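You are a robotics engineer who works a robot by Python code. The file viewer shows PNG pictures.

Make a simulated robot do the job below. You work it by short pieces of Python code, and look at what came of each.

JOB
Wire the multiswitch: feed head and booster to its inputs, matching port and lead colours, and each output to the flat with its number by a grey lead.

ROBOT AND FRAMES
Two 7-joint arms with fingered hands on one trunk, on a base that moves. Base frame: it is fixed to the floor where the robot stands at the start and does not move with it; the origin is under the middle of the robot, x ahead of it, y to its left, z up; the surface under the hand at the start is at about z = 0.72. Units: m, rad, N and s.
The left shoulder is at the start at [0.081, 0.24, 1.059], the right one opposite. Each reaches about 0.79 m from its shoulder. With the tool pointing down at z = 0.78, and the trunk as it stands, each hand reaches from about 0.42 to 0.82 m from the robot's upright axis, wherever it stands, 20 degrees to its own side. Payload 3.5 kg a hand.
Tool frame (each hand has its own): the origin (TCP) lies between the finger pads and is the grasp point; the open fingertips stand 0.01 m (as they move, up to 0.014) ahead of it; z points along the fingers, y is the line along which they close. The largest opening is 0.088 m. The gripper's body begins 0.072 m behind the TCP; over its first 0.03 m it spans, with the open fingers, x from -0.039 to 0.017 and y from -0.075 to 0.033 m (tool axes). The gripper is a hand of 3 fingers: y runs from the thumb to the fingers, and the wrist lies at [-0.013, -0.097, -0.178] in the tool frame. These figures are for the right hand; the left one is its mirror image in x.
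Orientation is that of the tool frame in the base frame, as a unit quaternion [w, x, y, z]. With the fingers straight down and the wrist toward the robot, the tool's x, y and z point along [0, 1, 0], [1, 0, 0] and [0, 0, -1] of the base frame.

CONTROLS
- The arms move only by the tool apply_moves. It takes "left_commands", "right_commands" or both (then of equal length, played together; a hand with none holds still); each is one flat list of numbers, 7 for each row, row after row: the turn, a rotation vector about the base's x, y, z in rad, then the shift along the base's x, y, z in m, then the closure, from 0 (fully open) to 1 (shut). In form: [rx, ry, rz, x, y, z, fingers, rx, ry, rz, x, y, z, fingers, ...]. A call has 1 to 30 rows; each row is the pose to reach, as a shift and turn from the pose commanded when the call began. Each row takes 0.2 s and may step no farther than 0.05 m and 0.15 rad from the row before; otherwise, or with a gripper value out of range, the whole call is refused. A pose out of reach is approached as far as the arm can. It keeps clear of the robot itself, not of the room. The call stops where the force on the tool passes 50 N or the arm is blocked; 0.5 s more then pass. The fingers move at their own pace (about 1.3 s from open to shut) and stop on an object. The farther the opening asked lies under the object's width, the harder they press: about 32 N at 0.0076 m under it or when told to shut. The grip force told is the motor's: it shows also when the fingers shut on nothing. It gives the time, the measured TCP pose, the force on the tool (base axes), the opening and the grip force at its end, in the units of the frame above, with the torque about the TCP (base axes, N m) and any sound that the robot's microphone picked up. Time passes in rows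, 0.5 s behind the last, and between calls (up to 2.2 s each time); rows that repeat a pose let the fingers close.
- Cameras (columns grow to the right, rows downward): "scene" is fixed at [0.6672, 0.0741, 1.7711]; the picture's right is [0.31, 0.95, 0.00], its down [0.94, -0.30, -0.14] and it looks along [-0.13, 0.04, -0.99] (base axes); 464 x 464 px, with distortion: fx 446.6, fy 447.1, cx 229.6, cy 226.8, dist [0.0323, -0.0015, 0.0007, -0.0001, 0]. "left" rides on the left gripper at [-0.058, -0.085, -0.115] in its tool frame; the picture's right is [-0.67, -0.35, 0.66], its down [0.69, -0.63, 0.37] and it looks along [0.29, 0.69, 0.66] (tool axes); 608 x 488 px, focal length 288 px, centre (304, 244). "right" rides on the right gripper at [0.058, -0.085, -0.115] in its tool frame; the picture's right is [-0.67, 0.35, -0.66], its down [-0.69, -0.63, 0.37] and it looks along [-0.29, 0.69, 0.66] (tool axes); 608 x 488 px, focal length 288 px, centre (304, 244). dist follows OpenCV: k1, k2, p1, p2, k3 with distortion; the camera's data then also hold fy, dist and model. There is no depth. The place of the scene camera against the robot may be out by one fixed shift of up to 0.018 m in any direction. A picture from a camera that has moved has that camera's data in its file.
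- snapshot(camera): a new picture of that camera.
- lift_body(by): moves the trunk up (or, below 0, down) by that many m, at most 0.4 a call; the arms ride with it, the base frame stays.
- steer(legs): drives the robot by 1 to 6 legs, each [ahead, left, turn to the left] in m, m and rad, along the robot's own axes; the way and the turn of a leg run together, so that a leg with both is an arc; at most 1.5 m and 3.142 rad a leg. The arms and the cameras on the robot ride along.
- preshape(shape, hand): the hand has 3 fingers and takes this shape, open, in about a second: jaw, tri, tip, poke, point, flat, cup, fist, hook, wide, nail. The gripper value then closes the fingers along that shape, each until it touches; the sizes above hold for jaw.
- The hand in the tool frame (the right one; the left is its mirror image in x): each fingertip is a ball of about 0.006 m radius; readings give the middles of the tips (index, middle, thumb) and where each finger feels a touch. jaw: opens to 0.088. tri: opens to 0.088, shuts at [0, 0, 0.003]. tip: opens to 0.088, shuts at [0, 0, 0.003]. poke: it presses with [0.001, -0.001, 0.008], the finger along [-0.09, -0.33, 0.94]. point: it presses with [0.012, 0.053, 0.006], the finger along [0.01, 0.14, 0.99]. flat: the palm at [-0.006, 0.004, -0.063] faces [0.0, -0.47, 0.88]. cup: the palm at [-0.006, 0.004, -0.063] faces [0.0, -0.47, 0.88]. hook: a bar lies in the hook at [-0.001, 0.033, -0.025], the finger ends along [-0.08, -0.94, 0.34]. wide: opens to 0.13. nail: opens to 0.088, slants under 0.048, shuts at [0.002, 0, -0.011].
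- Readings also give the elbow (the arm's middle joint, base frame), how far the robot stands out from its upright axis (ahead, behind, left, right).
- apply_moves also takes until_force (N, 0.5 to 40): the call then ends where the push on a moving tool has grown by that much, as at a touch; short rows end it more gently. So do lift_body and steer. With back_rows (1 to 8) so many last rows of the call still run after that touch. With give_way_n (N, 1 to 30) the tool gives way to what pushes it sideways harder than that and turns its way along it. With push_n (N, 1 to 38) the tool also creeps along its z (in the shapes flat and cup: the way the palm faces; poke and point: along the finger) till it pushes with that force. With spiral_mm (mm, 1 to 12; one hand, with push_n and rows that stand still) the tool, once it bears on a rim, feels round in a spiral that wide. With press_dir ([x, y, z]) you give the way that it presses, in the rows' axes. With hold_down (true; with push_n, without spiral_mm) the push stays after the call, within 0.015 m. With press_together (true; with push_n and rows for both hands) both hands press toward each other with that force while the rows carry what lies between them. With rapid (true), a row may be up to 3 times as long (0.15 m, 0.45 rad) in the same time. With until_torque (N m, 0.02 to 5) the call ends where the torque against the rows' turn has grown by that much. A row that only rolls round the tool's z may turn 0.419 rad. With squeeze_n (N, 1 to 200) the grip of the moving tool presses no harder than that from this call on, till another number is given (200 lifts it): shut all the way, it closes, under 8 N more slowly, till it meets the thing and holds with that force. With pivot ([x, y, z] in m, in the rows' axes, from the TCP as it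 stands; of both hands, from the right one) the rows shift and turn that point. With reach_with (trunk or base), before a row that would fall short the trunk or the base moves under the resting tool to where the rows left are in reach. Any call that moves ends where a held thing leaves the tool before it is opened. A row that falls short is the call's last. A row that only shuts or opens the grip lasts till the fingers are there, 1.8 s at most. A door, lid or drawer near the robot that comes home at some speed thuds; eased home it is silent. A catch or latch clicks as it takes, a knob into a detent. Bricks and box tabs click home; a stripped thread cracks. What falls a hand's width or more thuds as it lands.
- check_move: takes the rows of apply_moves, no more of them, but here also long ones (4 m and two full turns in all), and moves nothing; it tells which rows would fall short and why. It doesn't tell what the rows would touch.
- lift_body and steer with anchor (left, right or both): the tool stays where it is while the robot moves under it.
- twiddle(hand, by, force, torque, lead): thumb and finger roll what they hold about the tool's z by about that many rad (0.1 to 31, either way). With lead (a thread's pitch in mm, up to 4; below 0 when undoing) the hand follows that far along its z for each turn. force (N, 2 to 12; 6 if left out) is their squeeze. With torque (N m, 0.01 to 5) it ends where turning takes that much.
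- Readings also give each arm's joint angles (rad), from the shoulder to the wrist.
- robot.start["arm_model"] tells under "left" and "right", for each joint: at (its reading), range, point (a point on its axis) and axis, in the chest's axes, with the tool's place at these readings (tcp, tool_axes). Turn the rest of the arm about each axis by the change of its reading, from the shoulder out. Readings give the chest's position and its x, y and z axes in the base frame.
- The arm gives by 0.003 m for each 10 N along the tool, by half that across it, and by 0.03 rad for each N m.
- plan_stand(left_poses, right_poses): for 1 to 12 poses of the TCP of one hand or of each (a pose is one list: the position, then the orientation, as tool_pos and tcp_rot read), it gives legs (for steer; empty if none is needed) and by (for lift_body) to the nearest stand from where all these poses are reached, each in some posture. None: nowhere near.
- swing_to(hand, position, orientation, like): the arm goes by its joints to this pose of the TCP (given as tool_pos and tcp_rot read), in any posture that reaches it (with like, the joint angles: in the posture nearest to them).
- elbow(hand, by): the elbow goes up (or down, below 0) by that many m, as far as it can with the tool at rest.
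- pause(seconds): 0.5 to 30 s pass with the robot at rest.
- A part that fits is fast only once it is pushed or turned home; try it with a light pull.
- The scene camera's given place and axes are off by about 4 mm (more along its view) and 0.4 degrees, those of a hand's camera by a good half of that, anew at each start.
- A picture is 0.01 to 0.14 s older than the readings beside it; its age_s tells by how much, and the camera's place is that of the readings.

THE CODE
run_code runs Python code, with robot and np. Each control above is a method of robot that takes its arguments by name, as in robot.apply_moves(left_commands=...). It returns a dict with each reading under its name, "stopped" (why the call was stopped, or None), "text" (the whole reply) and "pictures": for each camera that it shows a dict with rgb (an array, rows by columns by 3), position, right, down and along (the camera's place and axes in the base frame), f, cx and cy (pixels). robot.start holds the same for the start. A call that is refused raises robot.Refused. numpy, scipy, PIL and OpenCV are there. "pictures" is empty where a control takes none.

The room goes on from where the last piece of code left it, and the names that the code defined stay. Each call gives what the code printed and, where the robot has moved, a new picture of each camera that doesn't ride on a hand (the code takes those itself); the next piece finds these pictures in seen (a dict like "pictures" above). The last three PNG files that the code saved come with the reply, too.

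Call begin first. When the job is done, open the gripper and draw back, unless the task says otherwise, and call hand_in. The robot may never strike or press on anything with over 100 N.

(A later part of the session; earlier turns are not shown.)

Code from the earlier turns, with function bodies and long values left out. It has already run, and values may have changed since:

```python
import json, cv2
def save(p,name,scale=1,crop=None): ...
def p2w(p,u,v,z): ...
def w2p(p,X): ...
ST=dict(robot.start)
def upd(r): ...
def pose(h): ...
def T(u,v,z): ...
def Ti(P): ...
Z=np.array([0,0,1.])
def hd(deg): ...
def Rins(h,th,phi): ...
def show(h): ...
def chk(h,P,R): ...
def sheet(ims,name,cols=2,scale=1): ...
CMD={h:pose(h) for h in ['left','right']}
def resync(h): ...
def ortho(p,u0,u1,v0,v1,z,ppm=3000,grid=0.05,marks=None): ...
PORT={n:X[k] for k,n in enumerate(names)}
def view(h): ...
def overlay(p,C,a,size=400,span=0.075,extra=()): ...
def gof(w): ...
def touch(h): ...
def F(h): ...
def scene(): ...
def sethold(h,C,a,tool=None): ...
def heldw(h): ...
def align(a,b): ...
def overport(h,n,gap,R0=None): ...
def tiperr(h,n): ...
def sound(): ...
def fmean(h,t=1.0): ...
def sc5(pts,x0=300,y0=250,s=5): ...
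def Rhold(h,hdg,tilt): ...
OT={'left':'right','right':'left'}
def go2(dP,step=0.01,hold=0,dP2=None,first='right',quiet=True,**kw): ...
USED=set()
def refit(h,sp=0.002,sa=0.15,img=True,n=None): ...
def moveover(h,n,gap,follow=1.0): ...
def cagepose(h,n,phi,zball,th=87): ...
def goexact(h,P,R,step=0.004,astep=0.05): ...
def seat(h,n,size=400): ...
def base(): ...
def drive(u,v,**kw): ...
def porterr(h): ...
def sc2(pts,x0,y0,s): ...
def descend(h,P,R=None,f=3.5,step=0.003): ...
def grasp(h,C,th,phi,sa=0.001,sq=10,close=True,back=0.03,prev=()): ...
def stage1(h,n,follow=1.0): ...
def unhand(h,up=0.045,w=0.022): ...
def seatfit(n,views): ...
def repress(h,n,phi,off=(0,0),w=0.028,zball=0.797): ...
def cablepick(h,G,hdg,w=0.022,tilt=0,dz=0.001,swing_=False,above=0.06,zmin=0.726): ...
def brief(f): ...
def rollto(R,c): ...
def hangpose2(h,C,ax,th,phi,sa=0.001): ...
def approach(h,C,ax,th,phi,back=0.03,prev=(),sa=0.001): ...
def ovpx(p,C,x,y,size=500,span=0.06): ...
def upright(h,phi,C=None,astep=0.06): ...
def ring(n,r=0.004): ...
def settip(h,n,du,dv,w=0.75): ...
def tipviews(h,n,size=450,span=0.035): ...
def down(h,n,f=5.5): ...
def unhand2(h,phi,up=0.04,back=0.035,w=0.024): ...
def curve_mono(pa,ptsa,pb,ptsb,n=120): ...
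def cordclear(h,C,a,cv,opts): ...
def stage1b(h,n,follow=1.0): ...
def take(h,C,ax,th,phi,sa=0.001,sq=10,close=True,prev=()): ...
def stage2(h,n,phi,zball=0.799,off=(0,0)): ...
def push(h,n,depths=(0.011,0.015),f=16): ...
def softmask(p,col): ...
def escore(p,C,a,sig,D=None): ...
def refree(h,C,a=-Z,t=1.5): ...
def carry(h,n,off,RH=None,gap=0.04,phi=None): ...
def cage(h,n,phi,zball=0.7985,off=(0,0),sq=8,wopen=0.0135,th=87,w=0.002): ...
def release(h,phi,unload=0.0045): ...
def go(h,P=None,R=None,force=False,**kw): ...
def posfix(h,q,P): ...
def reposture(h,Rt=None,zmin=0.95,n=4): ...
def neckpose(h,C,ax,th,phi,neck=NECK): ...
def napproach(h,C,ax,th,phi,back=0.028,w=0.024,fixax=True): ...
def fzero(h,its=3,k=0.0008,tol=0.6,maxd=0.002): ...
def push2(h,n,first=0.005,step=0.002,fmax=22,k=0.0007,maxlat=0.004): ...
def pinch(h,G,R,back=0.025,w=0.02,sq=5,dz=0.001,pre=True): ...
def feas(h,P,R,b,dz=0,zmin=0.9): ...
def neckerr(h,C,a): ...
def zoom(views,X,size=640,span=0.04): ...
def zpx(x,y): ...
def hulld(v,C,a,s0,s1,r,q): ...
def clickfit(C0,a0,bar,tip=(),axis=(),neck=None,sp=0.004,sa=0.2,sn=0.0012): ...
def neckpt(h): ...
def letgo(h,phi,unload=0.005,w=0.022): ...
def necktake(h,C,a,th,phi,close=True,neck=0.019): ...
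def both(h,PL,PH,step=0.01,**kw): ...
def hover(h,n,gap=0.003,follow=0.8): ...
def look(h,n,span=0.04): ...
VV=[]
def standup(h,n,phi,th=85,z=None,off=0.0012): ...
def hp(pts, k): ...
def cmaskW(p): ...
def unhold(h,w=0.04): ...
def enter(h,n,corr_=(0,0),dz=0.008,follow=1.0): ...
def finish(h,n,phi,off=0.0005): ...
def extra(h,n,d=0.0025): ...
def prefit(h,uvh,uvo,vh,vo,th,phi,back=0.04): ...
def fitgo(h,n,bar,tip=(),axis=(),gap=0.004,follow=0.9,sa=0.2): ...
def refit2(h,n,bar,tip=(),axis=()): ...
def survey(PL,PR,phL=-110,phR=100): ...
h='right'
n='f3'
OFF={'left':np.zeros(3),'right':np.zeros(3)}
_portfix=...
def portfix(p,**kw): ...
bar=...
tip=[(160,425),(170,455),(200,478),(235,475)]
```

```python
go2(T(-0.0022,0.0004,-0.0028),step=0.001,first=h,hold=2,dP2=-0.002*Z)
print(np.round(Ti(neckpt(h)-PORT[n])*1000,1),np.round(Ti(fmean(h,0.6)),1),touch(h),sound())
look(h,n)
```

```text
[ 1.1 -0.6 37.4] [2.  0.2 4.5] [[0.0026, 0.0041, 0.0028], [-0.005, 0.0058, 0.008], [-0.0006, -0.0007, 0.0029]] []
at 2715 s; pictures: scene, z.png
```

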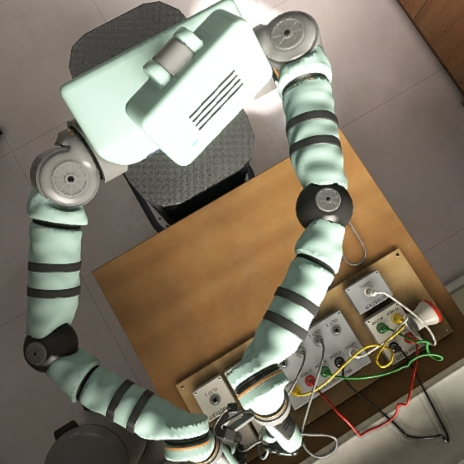

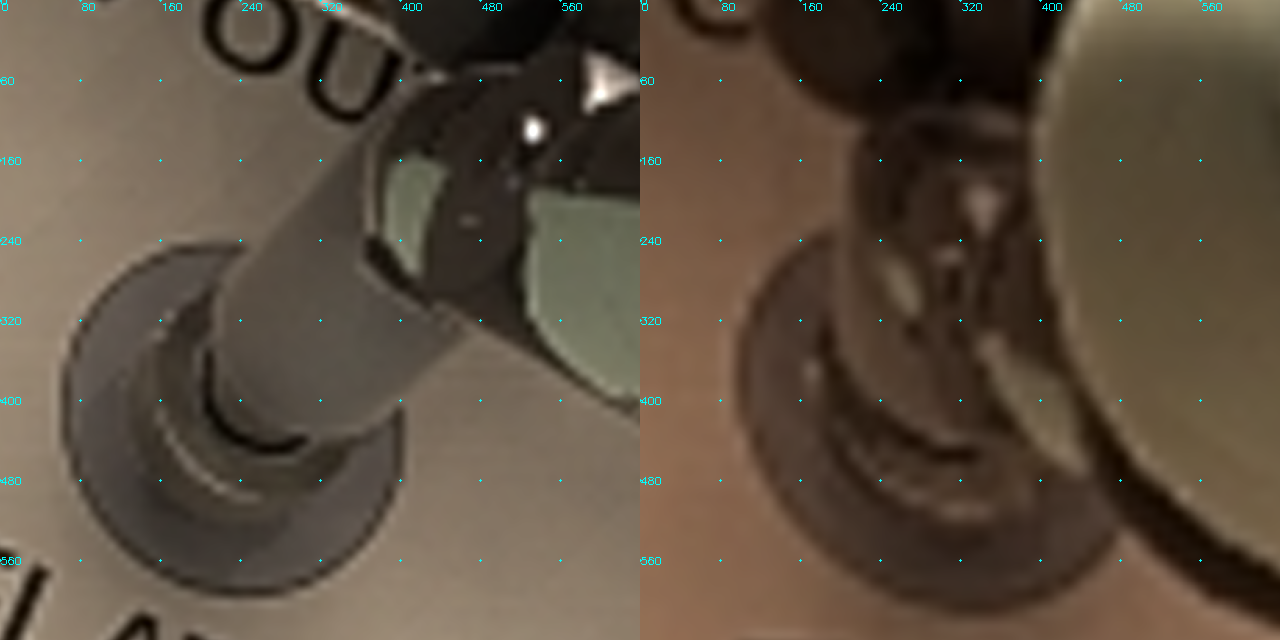

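```python
def finish2(h,n,phi,off=0.0008,z=0.037,th=84,first=0.004,fmax=15):
    standup(h,n,phi,th=th,z=z,off=off)
    go(OT[h],CMD[OT[h]][0]-0.006*Z,quiet=True)
    v1=portfix(view(h))
    ok=push2(h,n,first=first,fmax=fmax,k=0); print(ok,np.round(Ti(neckpt(h)-PORT[n])*1000,1))
    v2=portfix(view(h)); v3=portfix(view(OT[h]))
    sheet([overlay(v,PORT[n]+0.011*Z,None,450,0.04) for v in (v1,v2,v3)],'z.png',3)
    if ok: USED.add(n)
    return ok
ok=finish2(h,n,82,off=0.0012)
```

```text
neck [ 0.9 -0.6 37.4]
neck [ 0.7  1.3 37.3] [ 0.6 -0.4  3.5] [[0.0026, 0.0037, 0.0017], [-0.0046, 0.0069, 0.0078], [-0.0002, -0.0007, 0.0019]] 6.6
z 0.7989 [ 1.9 -0.7  8.2] [] None [[0.003, 0.004, 0.0018], [-0.0051, 0.006, 0.0079], [0.0, -0.0004, 0.0014]]
z 0.7984 [ 1.9 -0.7 10.6] [] None [[0.0028, 0.0041, 0.0017], [-0.0056, 0.0063, 0.0083], [0.0004, 0.0004, 0.0026]]
z 0.7966 [ 1.7 -1.1  9.8] ['heard: snap'] None [[0.0041, 0.0036, 0.0017], [-0.0045, 0.0062, 0.0079], [0.0001, -0.0012, 0.0022]]
True [ 0.6  0.7 33.9]
at 2721 s; pictures: scene, z.png
```

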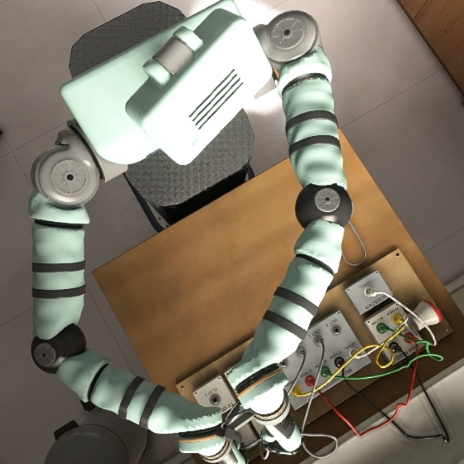

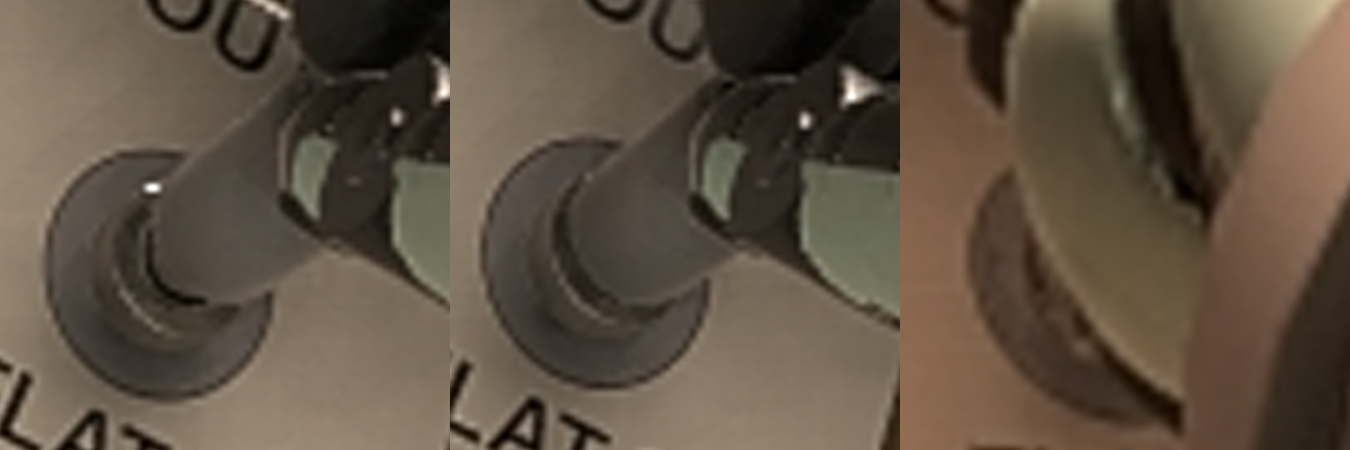

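```python
extra(h,n); v1=portfix(view(h)); extra(h,n); v2=portfix(view(h))
sheet([overlay(v,PORT[n]+0.012*Z,-Z,560,0.04) for v in (v1,v2)],'z.png',2)
```

```text
extra [ 1.6 -1.7 12. ] [ 0.9  1.1 33. ] []
extra [ 1.  -2.2 14.5] [ 0.6  1.  32.5] []
at 2723 s; pictures: scene, z.png
```

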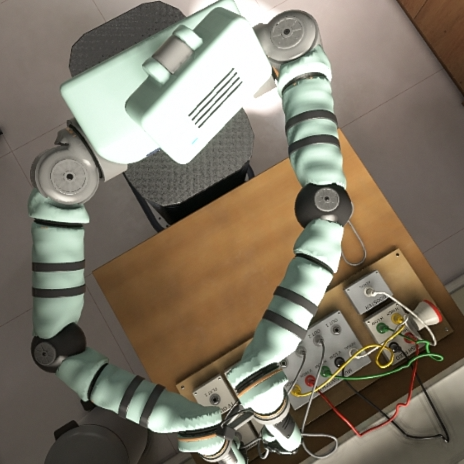

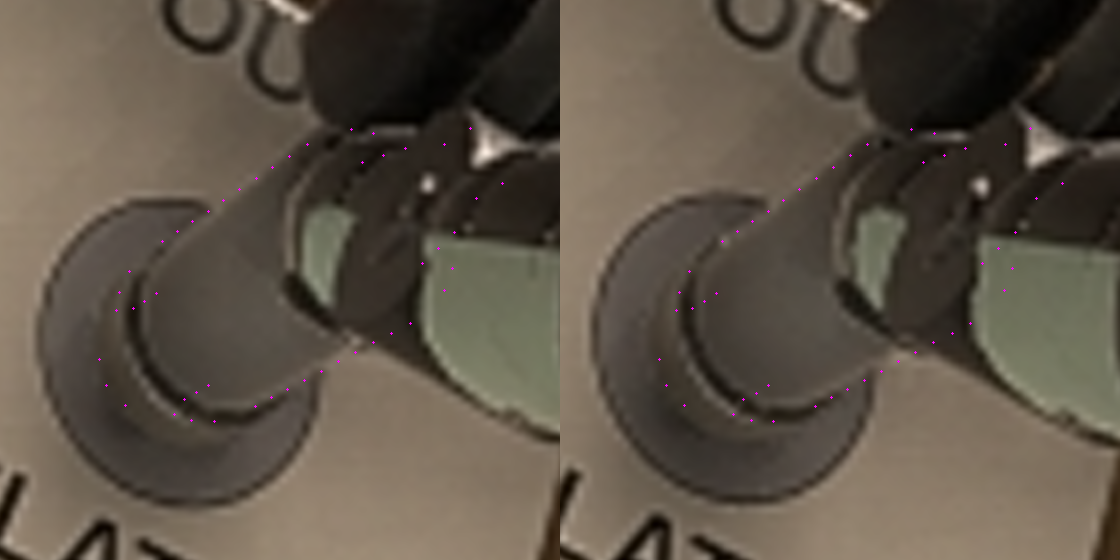

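```python
letgo(h,82,unload=0.010)
go('right',T(0.88,-0.27,0.87),Rins('right',74,80),step=0.012,quiet=True)
go('right',T(0.80,-0.27,0.89),Rins('right',72,70),step=0.015,quiet=True)
OFF={'left':np.zeros(3),'right':np.zeros(3)}
vR=portfix(view('right')); vL=portfix(view('left'))
sheet([vR,vL],'r.png',2)
print(Ti(pose('left')[0]))
for P in [(0.97,-0.13,0.90),(0.98,-0.12,0.89),(0.99,-0.12,0.88),(1.0,-0.12,0.875)]:
    for th in (55,45): print(P,th,chk('left',T(*P),Rins('left',th,-60))[:60].replace('\n',' '))
```

```text
letgo None [-0.3  0.1  0.3] [ 0.1  0.1 -0.7] None []
[ 0.9273 -0.1404  0.9264]
(0.97, -0.13, 0.9) 55 every row is in reach
(0.97, -0.13, 0.9) 45 every row is in reach
(0.98, -0.12, 0.89) 55 every row is in reach
(0.98, -0.12, 0.89) 45 every row is in reach
(0.99, -0.12, 0.88) 55 left hand would fall short: row 6, 7, 8 (row 6: the arm woul
(0.99, -0.12, 0.88) 45 every row is in reach
(1.0, -0.12, 0.875) 55 left hand would fall short: row 5, 6, 7, 8 (row 5: the arm w
(1.0, -0.12, 0.875) 45 every row is in reach
at 2734 s; pictures: scene, r.png
```

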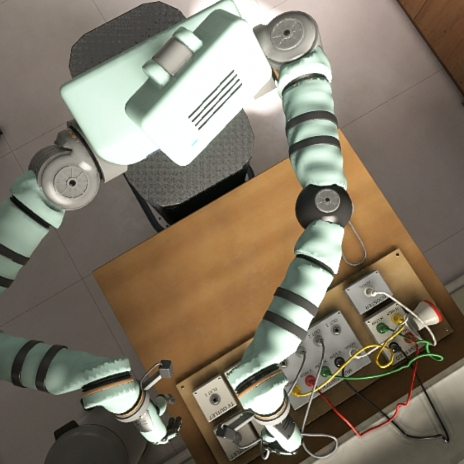

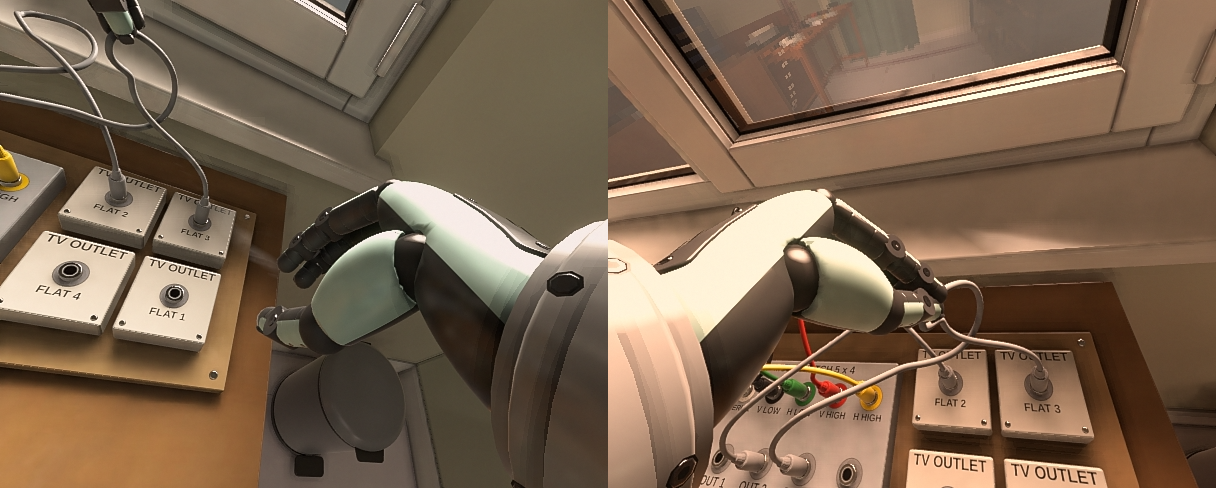

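```python
r=go('left',T(0.965,-0.135,0.915),Rins('left',50,-60),step=0.008,quiet=True,until_force=2.5); print(r['stopped'],F('left'))
r=go('left',T(1.0,-0.125,0.885),Rins('left',44,-60),step=0.008,quiet=True,until_force=2.5); print(r['stopped'],F('left'))
vR=portfix(view('right')); vL=portfix(view('left'))
sheet([vR,vL],'r.png',2)
```

```text
None [-0.1 -0.1  1. ]
None [-0.5 -0.2 -0.4]
at 2739 s; pictures: scene, r.png
```

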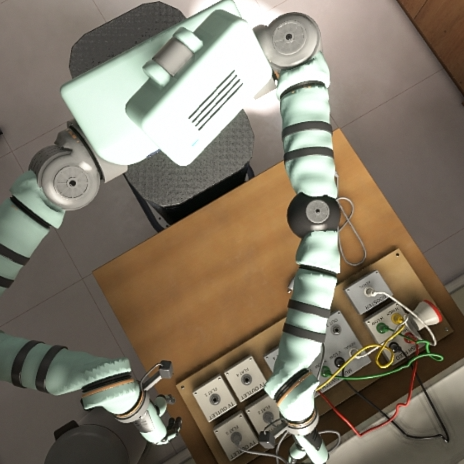

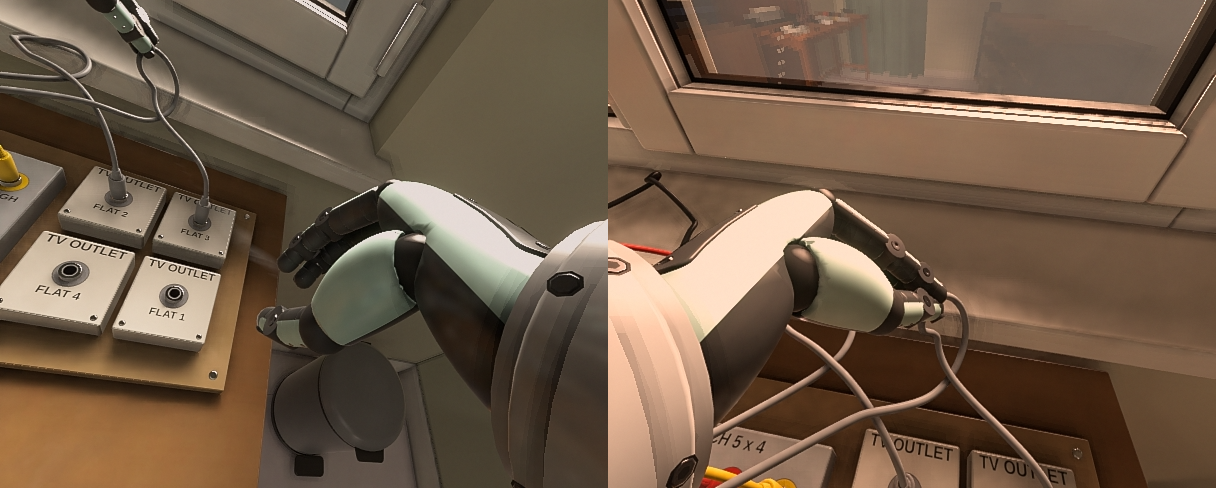

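```python
unhold('left',0.035)
```

```text
[-0.3  0.8  0. ] None
[ 0.2  0.7 -0.5] None
at 2746 s; pictures: scene, r.png
```

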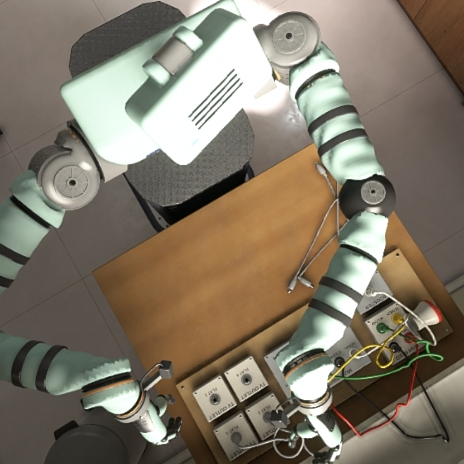

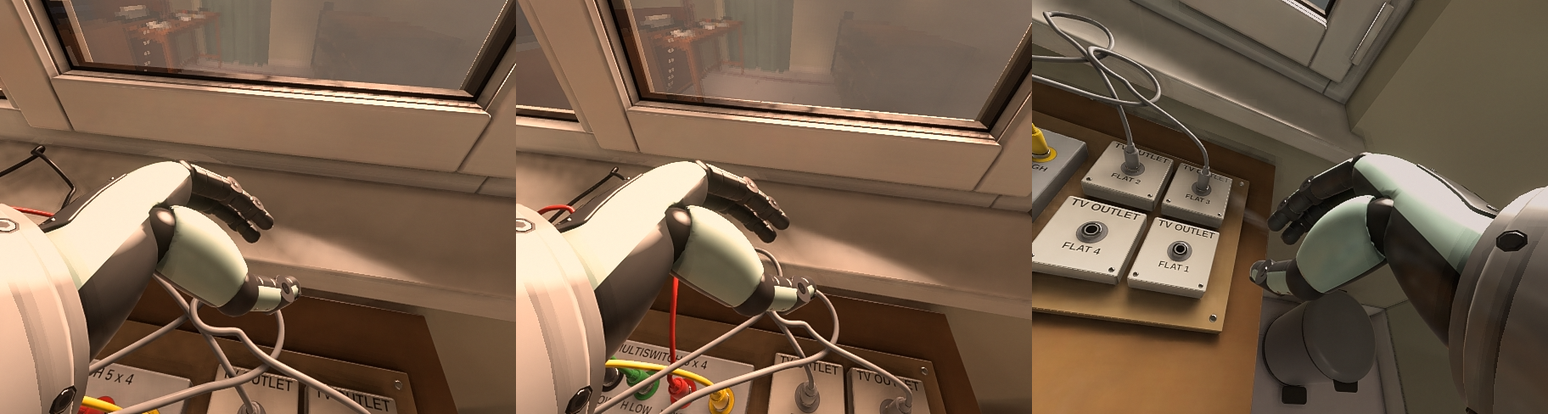

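```python
r=go('left',T(0.92,-0.07,0.99),Rins('left',55,-65),step=0.015,quiet=True,until_force=3); print(r['stopped'])
r=go('left',T(0.80,0.08,0.99),Rins('left',72,-95),step=0.025,quiet=True); print(r['stopped'])
go('right',T(0.78,-0.17,0.93),Rins('right',80,85),step=0.025,quiet=True)
vL=portfix(view('left')); vR=portfix(view('right'))
sheet([vL,vR],'r.png',2)
```

```text
None
None
at 2757 s; pictures: scene, r.png
```

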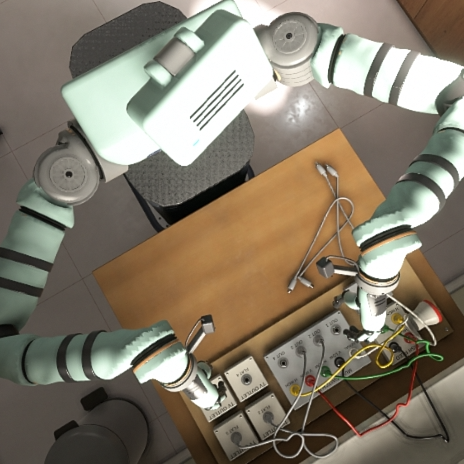

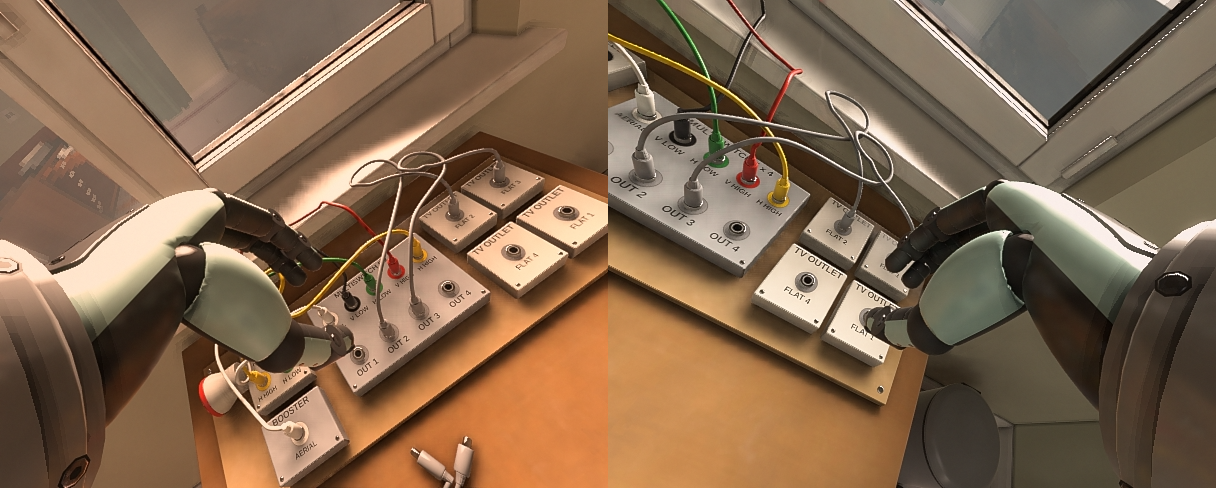

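```python
upd(robot.lift_body(by=0.06)); resync('left'); resync('right')
drive(0.12,0.08)
vL,vR,vS=survey((0.67,0.30,0.90),(0.66,0.08,0.90))
save(np.hstack([ortho(v,0.48,0.80,0.02,0.36,0.726,ppm=1900) for v in (vL,vR)]),'o.png')
sheet([vL,vR],'r.png',2)
```

```text
base [0.1148 0.0785 0.22  ] None
at 2769 s; pictures: scene, o.png, r.png
```

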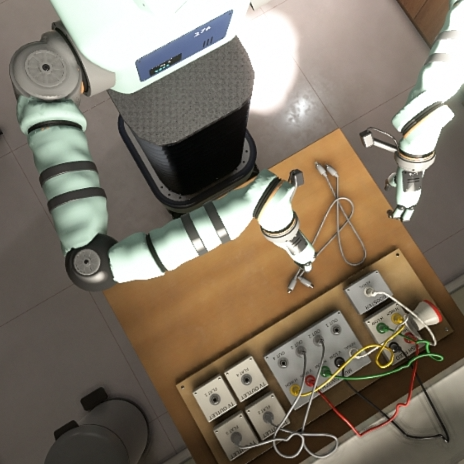

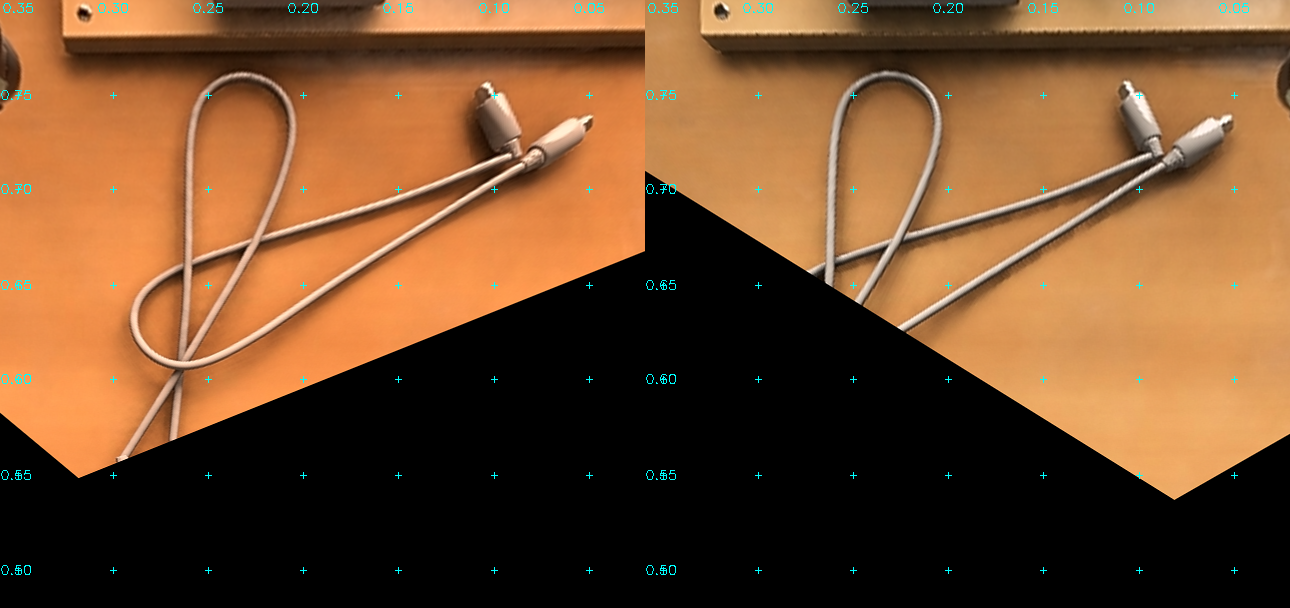

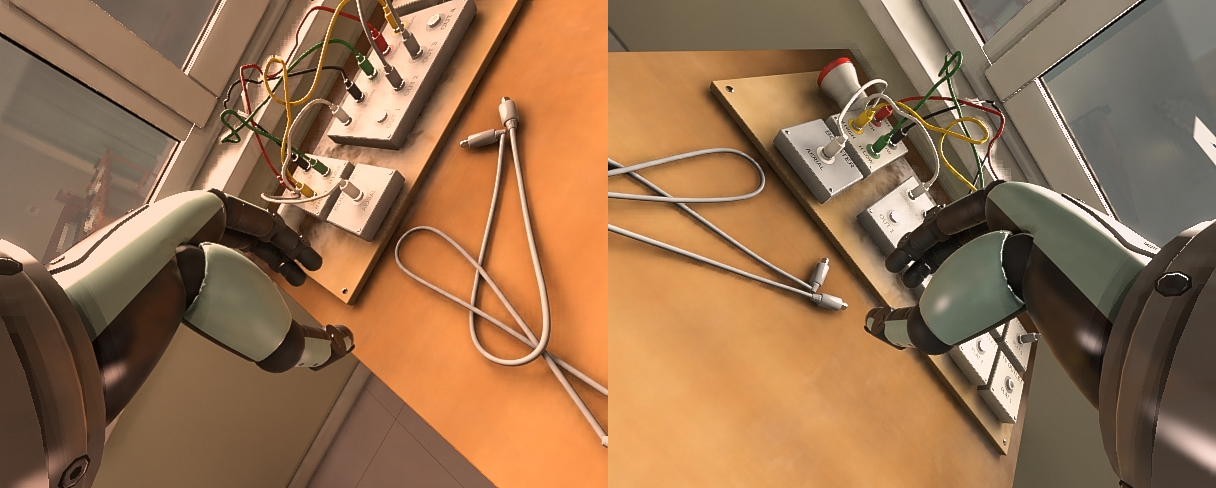

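```python
pa=[(513,135),(519,175),(527,215),(535,255),(543,290),(547,320)]
pb=[(812-608,296),(770-608,283),(720-608,266),(670-608,248),(640-608,238),(610-608,227)]
cv=curve_mono(vL,pa,vR,pb)
print(chk('left',T(0.631,0.219,0.7305),Rins('left',90,-212))[:200])
b=base()
for ph in (-212,-32): print(ph,feas('left',T(0.631,0.219,0.7305),Rins('left',90,ph),b))
```

```text
0 [0.7058 0.0948 0.7307] s 0.000 e 0.2
1 [0.6844 0.1313 0.7249] s 0.043 e 0.3
2 [0.6608 0.1676 0.7274] s 0.086 e 0.3
3 [0.6391 0.2001 0.7325] s 0.125 e 0.2
4 [0.6252 0.2232 0.729 ] s 0.153 e 6.6
5 [0.627  0.2379 0.6881] s 0.196 e 83.6
every row is in reach
-212 m 0.64 q [ 1.02  0.66 -0.69  1.29  2.23 -1.92 -0.89] el [0.44 0.44 0.91]
-32 m 0.34 q [ 0.63 -0.06 -0.28  1.71  0.36 -2.52  2.2 ] el [0.34 0.27 0.79]
at 2769 s; pictures: scene
```

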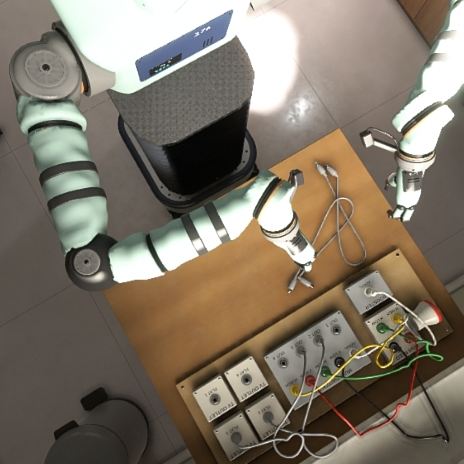

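```python
print(Ti(hd(0)),Ti(hd(90)))
for ph in (-58,-65,-70,-230,-238): print(ph,feas('left',T(0.629,0.218,0.7305),Rins('left',90,ph),b),'|',feas('left',T(0.629,0.218,0.7305),Rins('left',80,ph),b))
for bb in ((0.10,0.08),(0.08,0.08),(0.11,0.03),(0.11,0.0)):
    print(bb,feas('left',T(0.629,0.218,0.7305),Rins('left',88,-60),bb))
```

```text
[1. 0. 0.] [0. 1. 0.]
-58 m 0.47 q [ 0.99  0.68 -1.01  1.91  1.15 -2.25  2.53] el [0.43 0.44 0.9 ] | m 0.52 q [ 0.87  0.73 -0.93  1.99  0.95 -2.03  2.45] el [0.41 0.46 0.89]
-65 m 0.57 q [ 0.96  0.71 -0.99  1.94  1.06 -2.12  2.35] el [0.43 0.45 0.9 ] | m 0.50 q [ 0.96  0.83 -1.05  2.01  0.93 -1.84  2.37] el [0.42 0.48 0.92]
-70 m 0.55 q [ 1.05  0.8  -1.12  1.96  1.06 -1.97  2.31] el [0.44 0.47 0.93] | m 0.49 q [ 0.91  0.84 -1.    2.02  0.89 -1.76  2.22] el [0.41 0.49 0.91]
-230 m 0.50 q [ 1.11  0.6  -0.75  1.17  2.36 -2.15 -1.04] el [0.46 0.41 0.92] | m 0.42 q [ 1.16  0.47 -0.7   0.99  2.42 -2.44 -0.81] el [0.47 0.38 0.92]
-238 m 0.43 q [ 1.18  0.6  -0.86  1.12  2.43 -2.18 -1.14] el [0.47 0.41 0.94] | m 0.37 q [ 1.22  0.48 -0.81  0.95  2.49 -2.46 -0.91] el [0.48 0.37 0.94]
(0.1, 0.08) m 0.59 q [ 0.98  0.68 -0.98  1.88  1.06 -2.13  2.41] el [0.42 0.45 0.9 ]
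(0.08, 0.08) m 0.65 q [ 1.02  0.68 -0.99  1.8   1.05 -2.05  2.35] el [0.4  0.44 0.91]
(0.11, 0.03) m 0.54 q [ 0.92  0.84 -0.96  1.97  1.05 -2.02  2.35] el [0.4  0.44 0.91]
(0.11, 0.0) m 0.52 q [ 0.8   0.87 -0.81  1.99  0.99 -1.98  2.22] el [0.38 0.43 0.9 ]
at 2769 s; pictures: none, as the robot has not moved
```

```python
go('right',T(0.66,-0.06,0.90),Rins('right',85,95),step=0.025,quiet=True)
go('left',T(0.64,0.24,0.85),Rins('left',88,-75),g=gof(0.02),step=0.02,quiet=True)
v1=view('left')
go('left',T(0.629,0.218,0.772),Rins('left',88,-60),g=gof(0.02),step=0.015,quiet=True)
v2=view('left'); v3=view('right')
print(Ti(v1['position']),Ti(v2['position']),Ti(v3['position']),ST['left_elbow'])
save(np.hstack([ortho(v,0.57,0.72,0.13,0.30,0.727,ppm=2500,marks=[(0.629,0.218)]) for v in (vL,v1,v2)]),'o.png')
sheet([v2,v3],'r.png',2)
```

```text
[0.5727 0.1654 0.9667] [0.583  0.1267 0.8883] [ 0.5705 -0.0232  1.0191] [0.3708, 0.5513, 1.0254]
at 2776 s; pictures: scene, o.png, r.png
```

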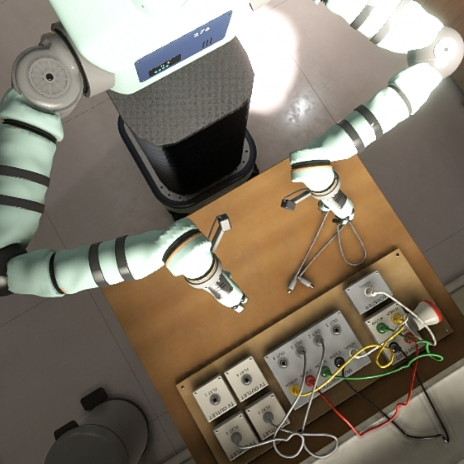

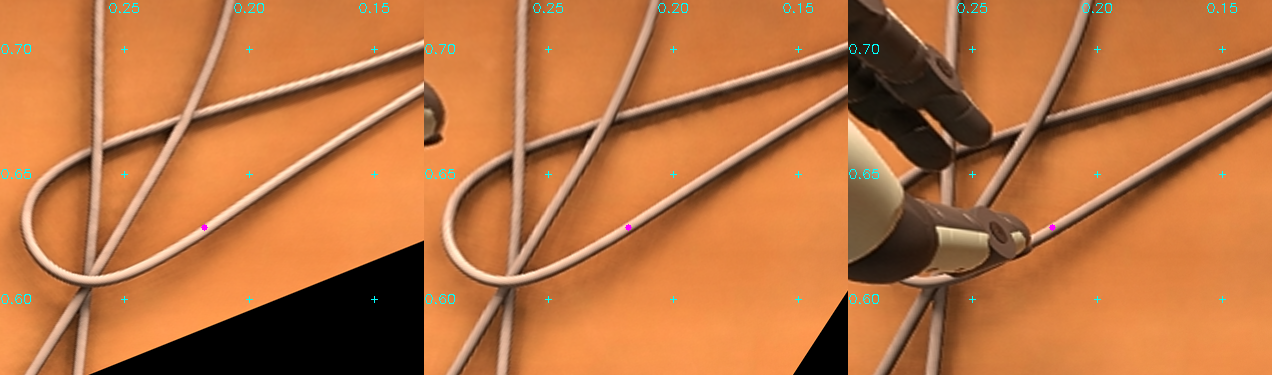

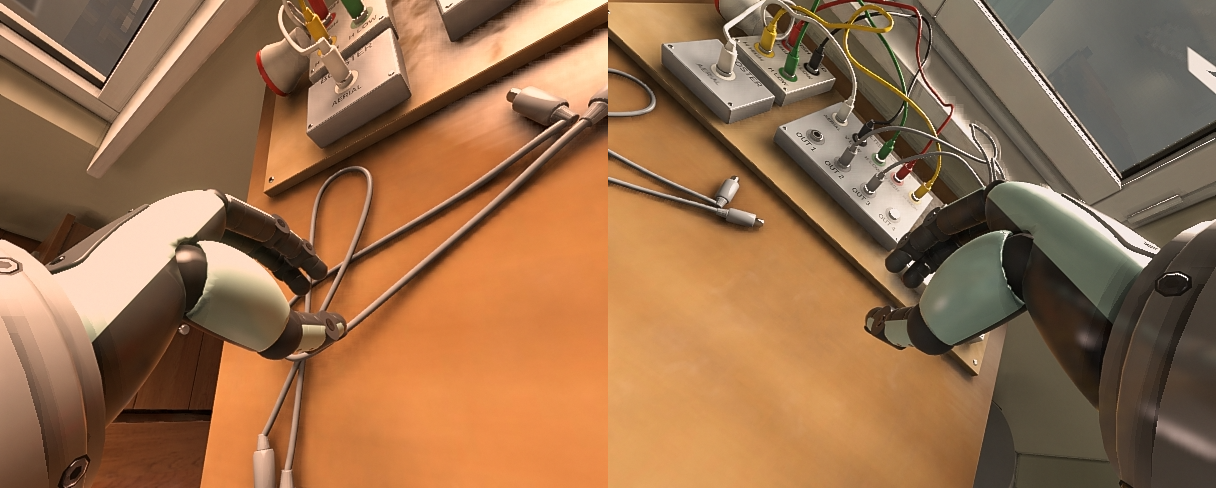

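```python
def cordoff(v,P,d,z,w=0.008):
    # perpendicular offset of the bright cord from P in plane z
    nrm=np.array([d[1],-d[0]]); s=np.linspace(-w,w,81); out=[]
    prof=0
    for t in np.linspace(-0.004,0.004,9):
        X=np.array([T(P[0]+t*d[0]+k*nrm[0],P[1]+t*d[1]+k*nrm[1],z) for k in s])
        px=w2p(v,X).astype(np.float32)
        c=cv2.remap(v['rgb'],px[None,:,0],px[None,:,1],cv2.INTER_LINEAR)[0].astype(float)
        prof=prof+c[:,2]/(c[:,0]+1)
    p=prof-np.median(prof); p=np.clip(p-0.4*p.max(),0,None)
    o=(s*p).sum()/p.sum(); cam=Ti(v['position']); ratio=((P-cam[:2])@nrm)/(cam[2]-z)
    return o,ratio
d=np.array([-0.52,0.854])
for P in [(0.645,0.192),(0.636,0.207),(0.631,0.215),(0.6245,0.226)]:
    P=np.array(P); R_=np.array([cordoff(v,P,d,0.727) for v in (vL,v1,v2)])
    A=np.c_[np.ones(3),R_[:,1]]; x=np.linalg.lstsq(A,R_[:,0],rcond=None)[0]
    print(P,np.round(R_[:,0]*1000,2),np.round(R_[:,1],2),'off %.1f z %.4f'%(x[0]*1000,0.727+x[1]))
```

```text
[0.645 0.192] [ 0.82  0.77 -0.63] [0.09 0.32 0.54] off 1.3 z 0.7238
[0.636 0.207] [-0.25  0.3  -0.64] [0.09 0.32 0.54] off 0.1 z 0.7261
[0.631 0.215] [-0.67  0.2  -0.41] [0.09 0.32 0.54] off -0.5 z 0.7276
[0.6245 0.226 ] [-1.26 -0.   -0.39] [0.09 0.32 0.54] off -1.2 z 0.7289
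at 2776 s; pictures: none, as the robot has not moved
```

```python
G=T(0.6262,0.2215,0.7293)
v0=pinch('left',G,Rins('left',89,-60),back=0.012,w=0.016,dz=0.001)
v1=view('left')
sheet([overlay(v,G,None,500,0.08) for v in (v0,v1)],'r.png',2)
```

```text
left T [0.627  0.2215 0.731 ] F [ 2.  -0.4  3.9] w 0.0 gf 3.8 q [ 1.36  0.84 -1.48  1.97  1.23 -1.92  2.71] el [0.48 0.46 1.  ] stop None
[-, [0.0102, 0.002, 0.0128], -] [[-0.0086, 0.0025, 0.0034], [0.0068, 0.0033, 0.004], [-0.0004, -0.0067, 0.0037]]
at 2781 s; pictures: scene, r.png
```

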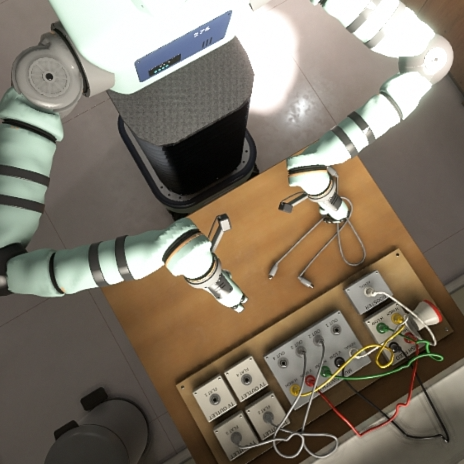

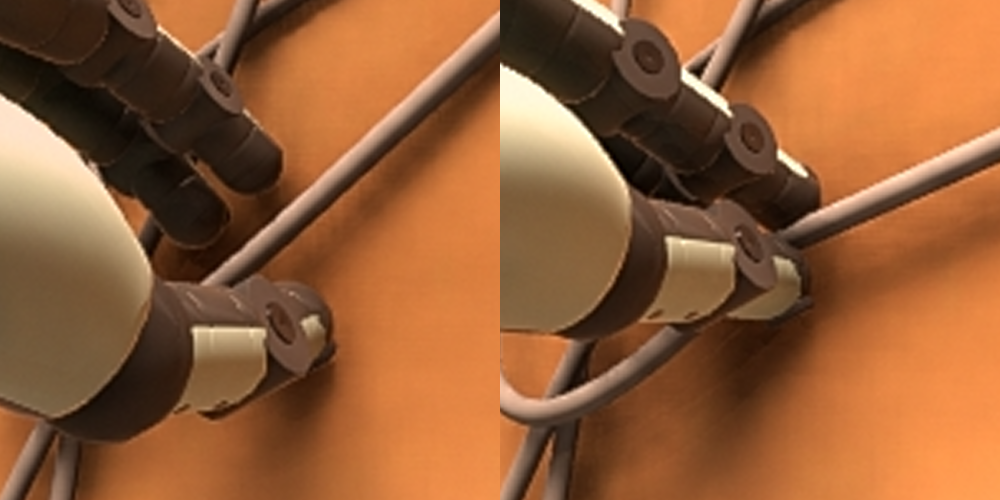

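```python
r=go('left',CMD['left'][0]+0.01*Z,step=0.003,quiet=True); print(touch('left'),ST['left_fingertips'],ST['left_finger_force'])
r=go('left',CMD['left'][0]+0.04*Z,step=0.006,quiet=True); print(touch('left'),ST['left_fingertips'],ST['left_finger_force'])
go('right',T(0.66,0.0,0.88),Rins('right',75,105),step=0.025,quiet=True)
sheet([view('left'),view('right')],'r.png',2)
```

```text
None [[-0.0086, 0.0026, 0.0034], [0.0075, 0.0021, 0.0051], [-0.0004, -0.0067, 0.0037]] 5.0
None [[-0.0086, 0.0026, 0.0034], [0.0075, 0.0021, 0.0051], [-0.0004, -0.0067, 0.0037]] 4.7
at 2785 s; pictures: scene, r.png
```

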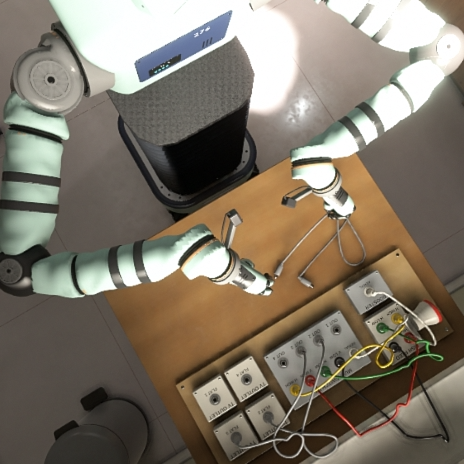

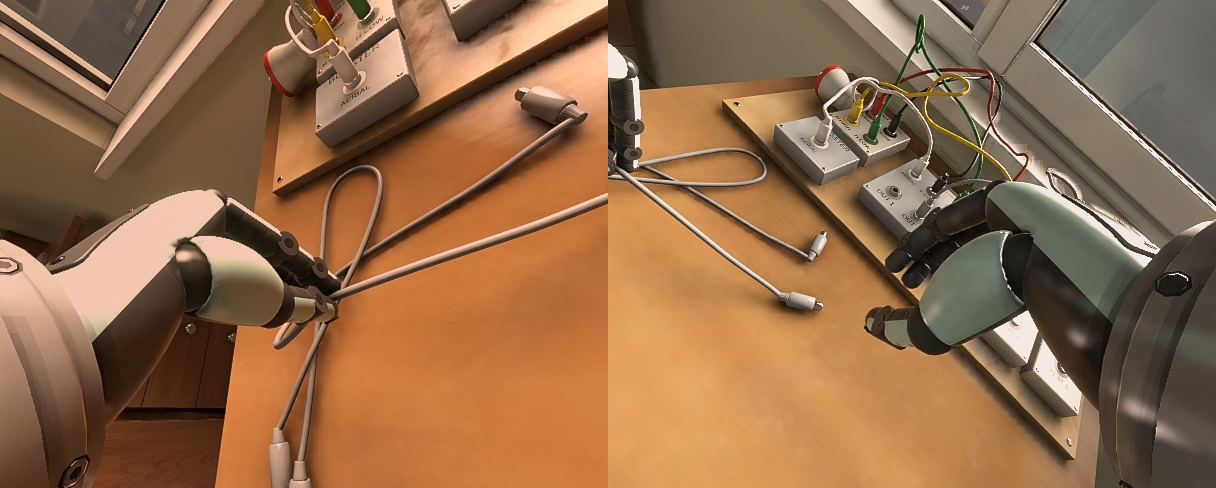

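```python
go('right',T(0.64,-0.04,0.90),Rins('right',70,110),step=0.025,quiet=True)
r=go('left',T(0.66,0.20,0.87),Rins('left',86,-68),step=0.005,quiet=True,until_force=3); print(r['stopped'],F('left'))
sheet([view('left'),view('right')],'r.png',2)
```

```text
None [ 0.2 -0.2 -0.5]
at 2793 s; pictures: scene, r.png
```

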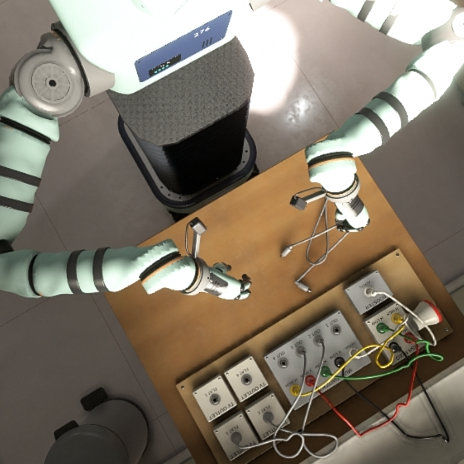

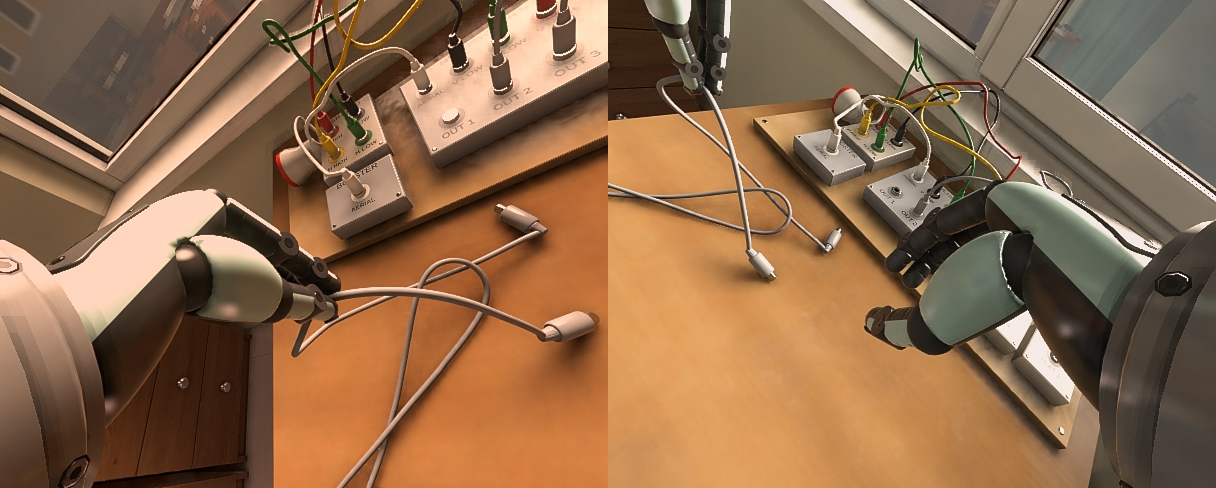

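```python
r=go('left',T(0.71,0.18,0.96),Rins('left',82,-80),step=0.005,quiet=True,until_force=3); print(r['stopped'],F('left'))
a1=view('left');a2=view('right')
r=go('left',T(0.72,0.16,1.02),Rins('left',78,-90),step=0.005,quiet=True,until_force=3); print(r['stopped'],F('left'))
sheet([a1,a2,view('left'),view('right')],'r.png',2)
```

```text
None [-1.   1.1 -0.5]
None [0.4 0.3 0. ]
at 2804 s; pictures: scene, r.png
```

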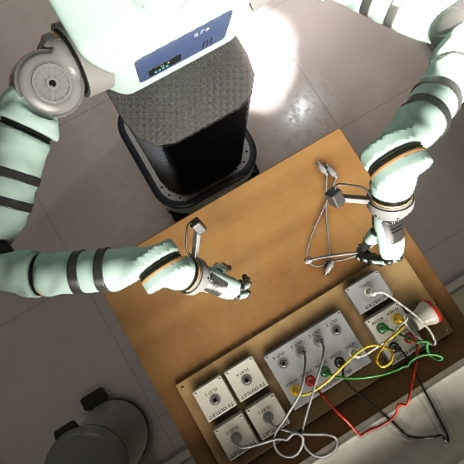

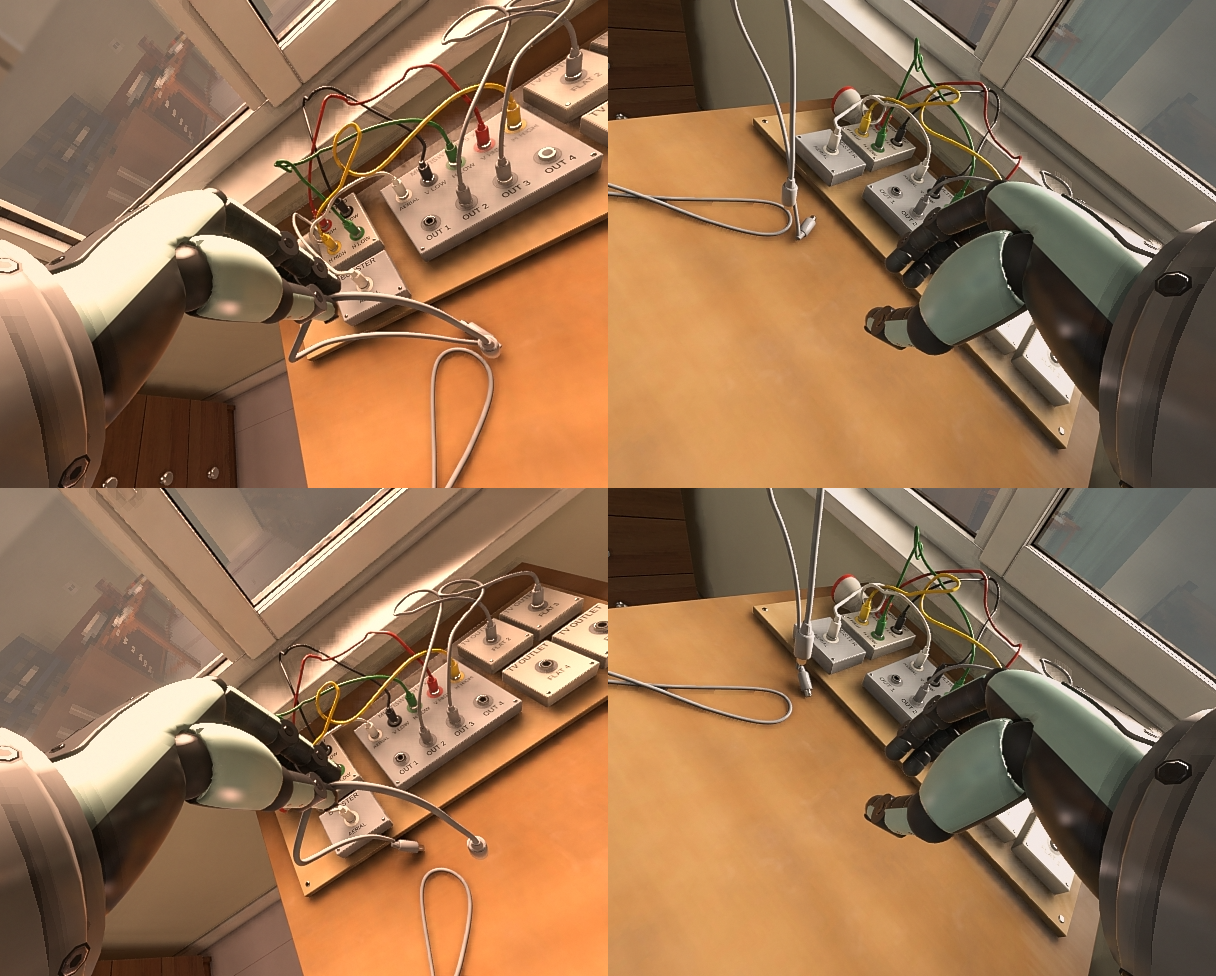

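```python
r=go('left',T(0.71,0.13,1.10),Rins('left',72,-75),step=0.01,quiet=True,until_force=3); print(r['stopped'],F('left'))
go('right',T(0.60,-0.14,0.94),Rins('right',68,80),step=0.025,quiet=True)
r=go('left',T(0.63,0.07,1.19),Rins('left',62,-60),step=0.012,quiet=True); print(r['stopped'],F('left'),ST['left_joints'] if 'left_joints' in ST else '')
drive(0.21,0.02)
upd(robot.lift_body(by=-0.06)); resync('left'); resync('right')
print(Ti(pose('left')[0]),Ti(pose('right')[0]))
b=base()
for P in [(0.72,0.0,1.15),(0.857,0.03,1.05)]:
    for th,ph in ((60,-50),(55,-40),(50,-50)): print(P,th,ph,feas('left',T(*P),Rins('left',th,ph),b))
```

```text
None [-0.2 -0.6 -0.3]
None [0.4 0.2 0. ] 
base [0.2104 0.0215 0.223 ] None
[0.7232 0.0104 1.1315] [ 0.6924 -0.1978  0.8828]
(0.72, 0.0, 1.15) 60 -50 m 0.13 q [ 2.83  0.84 -1.61  1.69  2.29 -1.87  2.87] el [0.51 0.29 1.27]
(0.72, 0.0, 1.15) 55 -40 m 0.00 q [ 2.42  0.69 -1.02  1.7   2.59 -2.86 -2.54] el [0.59 0.27 1.19]
(0.72, 0.0, 1.15) 50 -50 m 0.00 q [ 2.8   0.91 -1.57  1.84  2.12 -1.77  3.  ] el [0.52 0.32 1.26]
(0.857, 0.03, 1.05) 60 -50 m 0.25 q [ 2.09  0.73 -1.05  1.53  1.76 -2.12  2.75] el [0.63 0.3  1.1 ]
(0.857, 0.03, 1.05) 55 -40 m 0.09 q [ 1.72 -0.31  0.27  1.53  0.22 -2.49  2.03] el [0.58 0.07 0.93]
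(0.857, 0.03, 1.05) 50 -50 m 0.28 q [ 1.61 -0.1   0.09  1.66  0.71 -2.59  2.2 ] el [0.61 0.13 0.91]
at 2824 s; pictures: scene
```

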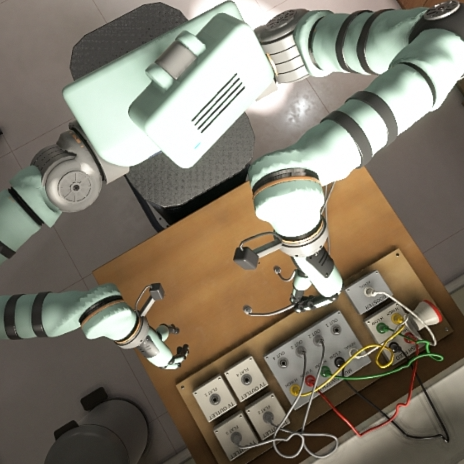

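```python
show('left')
go('right',T(0.69,-0.14,0.89),Rins('right',62,70),step=0.02,quiet=True)
upd(robot.pause(seconds=2))
vL=portfix(view('left')); vR=portfix(view('right')); vS=scene()
sheet([vL,vR],'r.png',2)
```

```text
left T [0.7232 0.0104 1.1315] F [-0.3  0.4  0.3] w 0.0 gf 5.6 q [ 2.74  0.93 -1.52  1.78  2.21 -1.79  2.69] el [0.53 0.32 1.25] stop None
at 2835 s; pictures: scene, r.png
```

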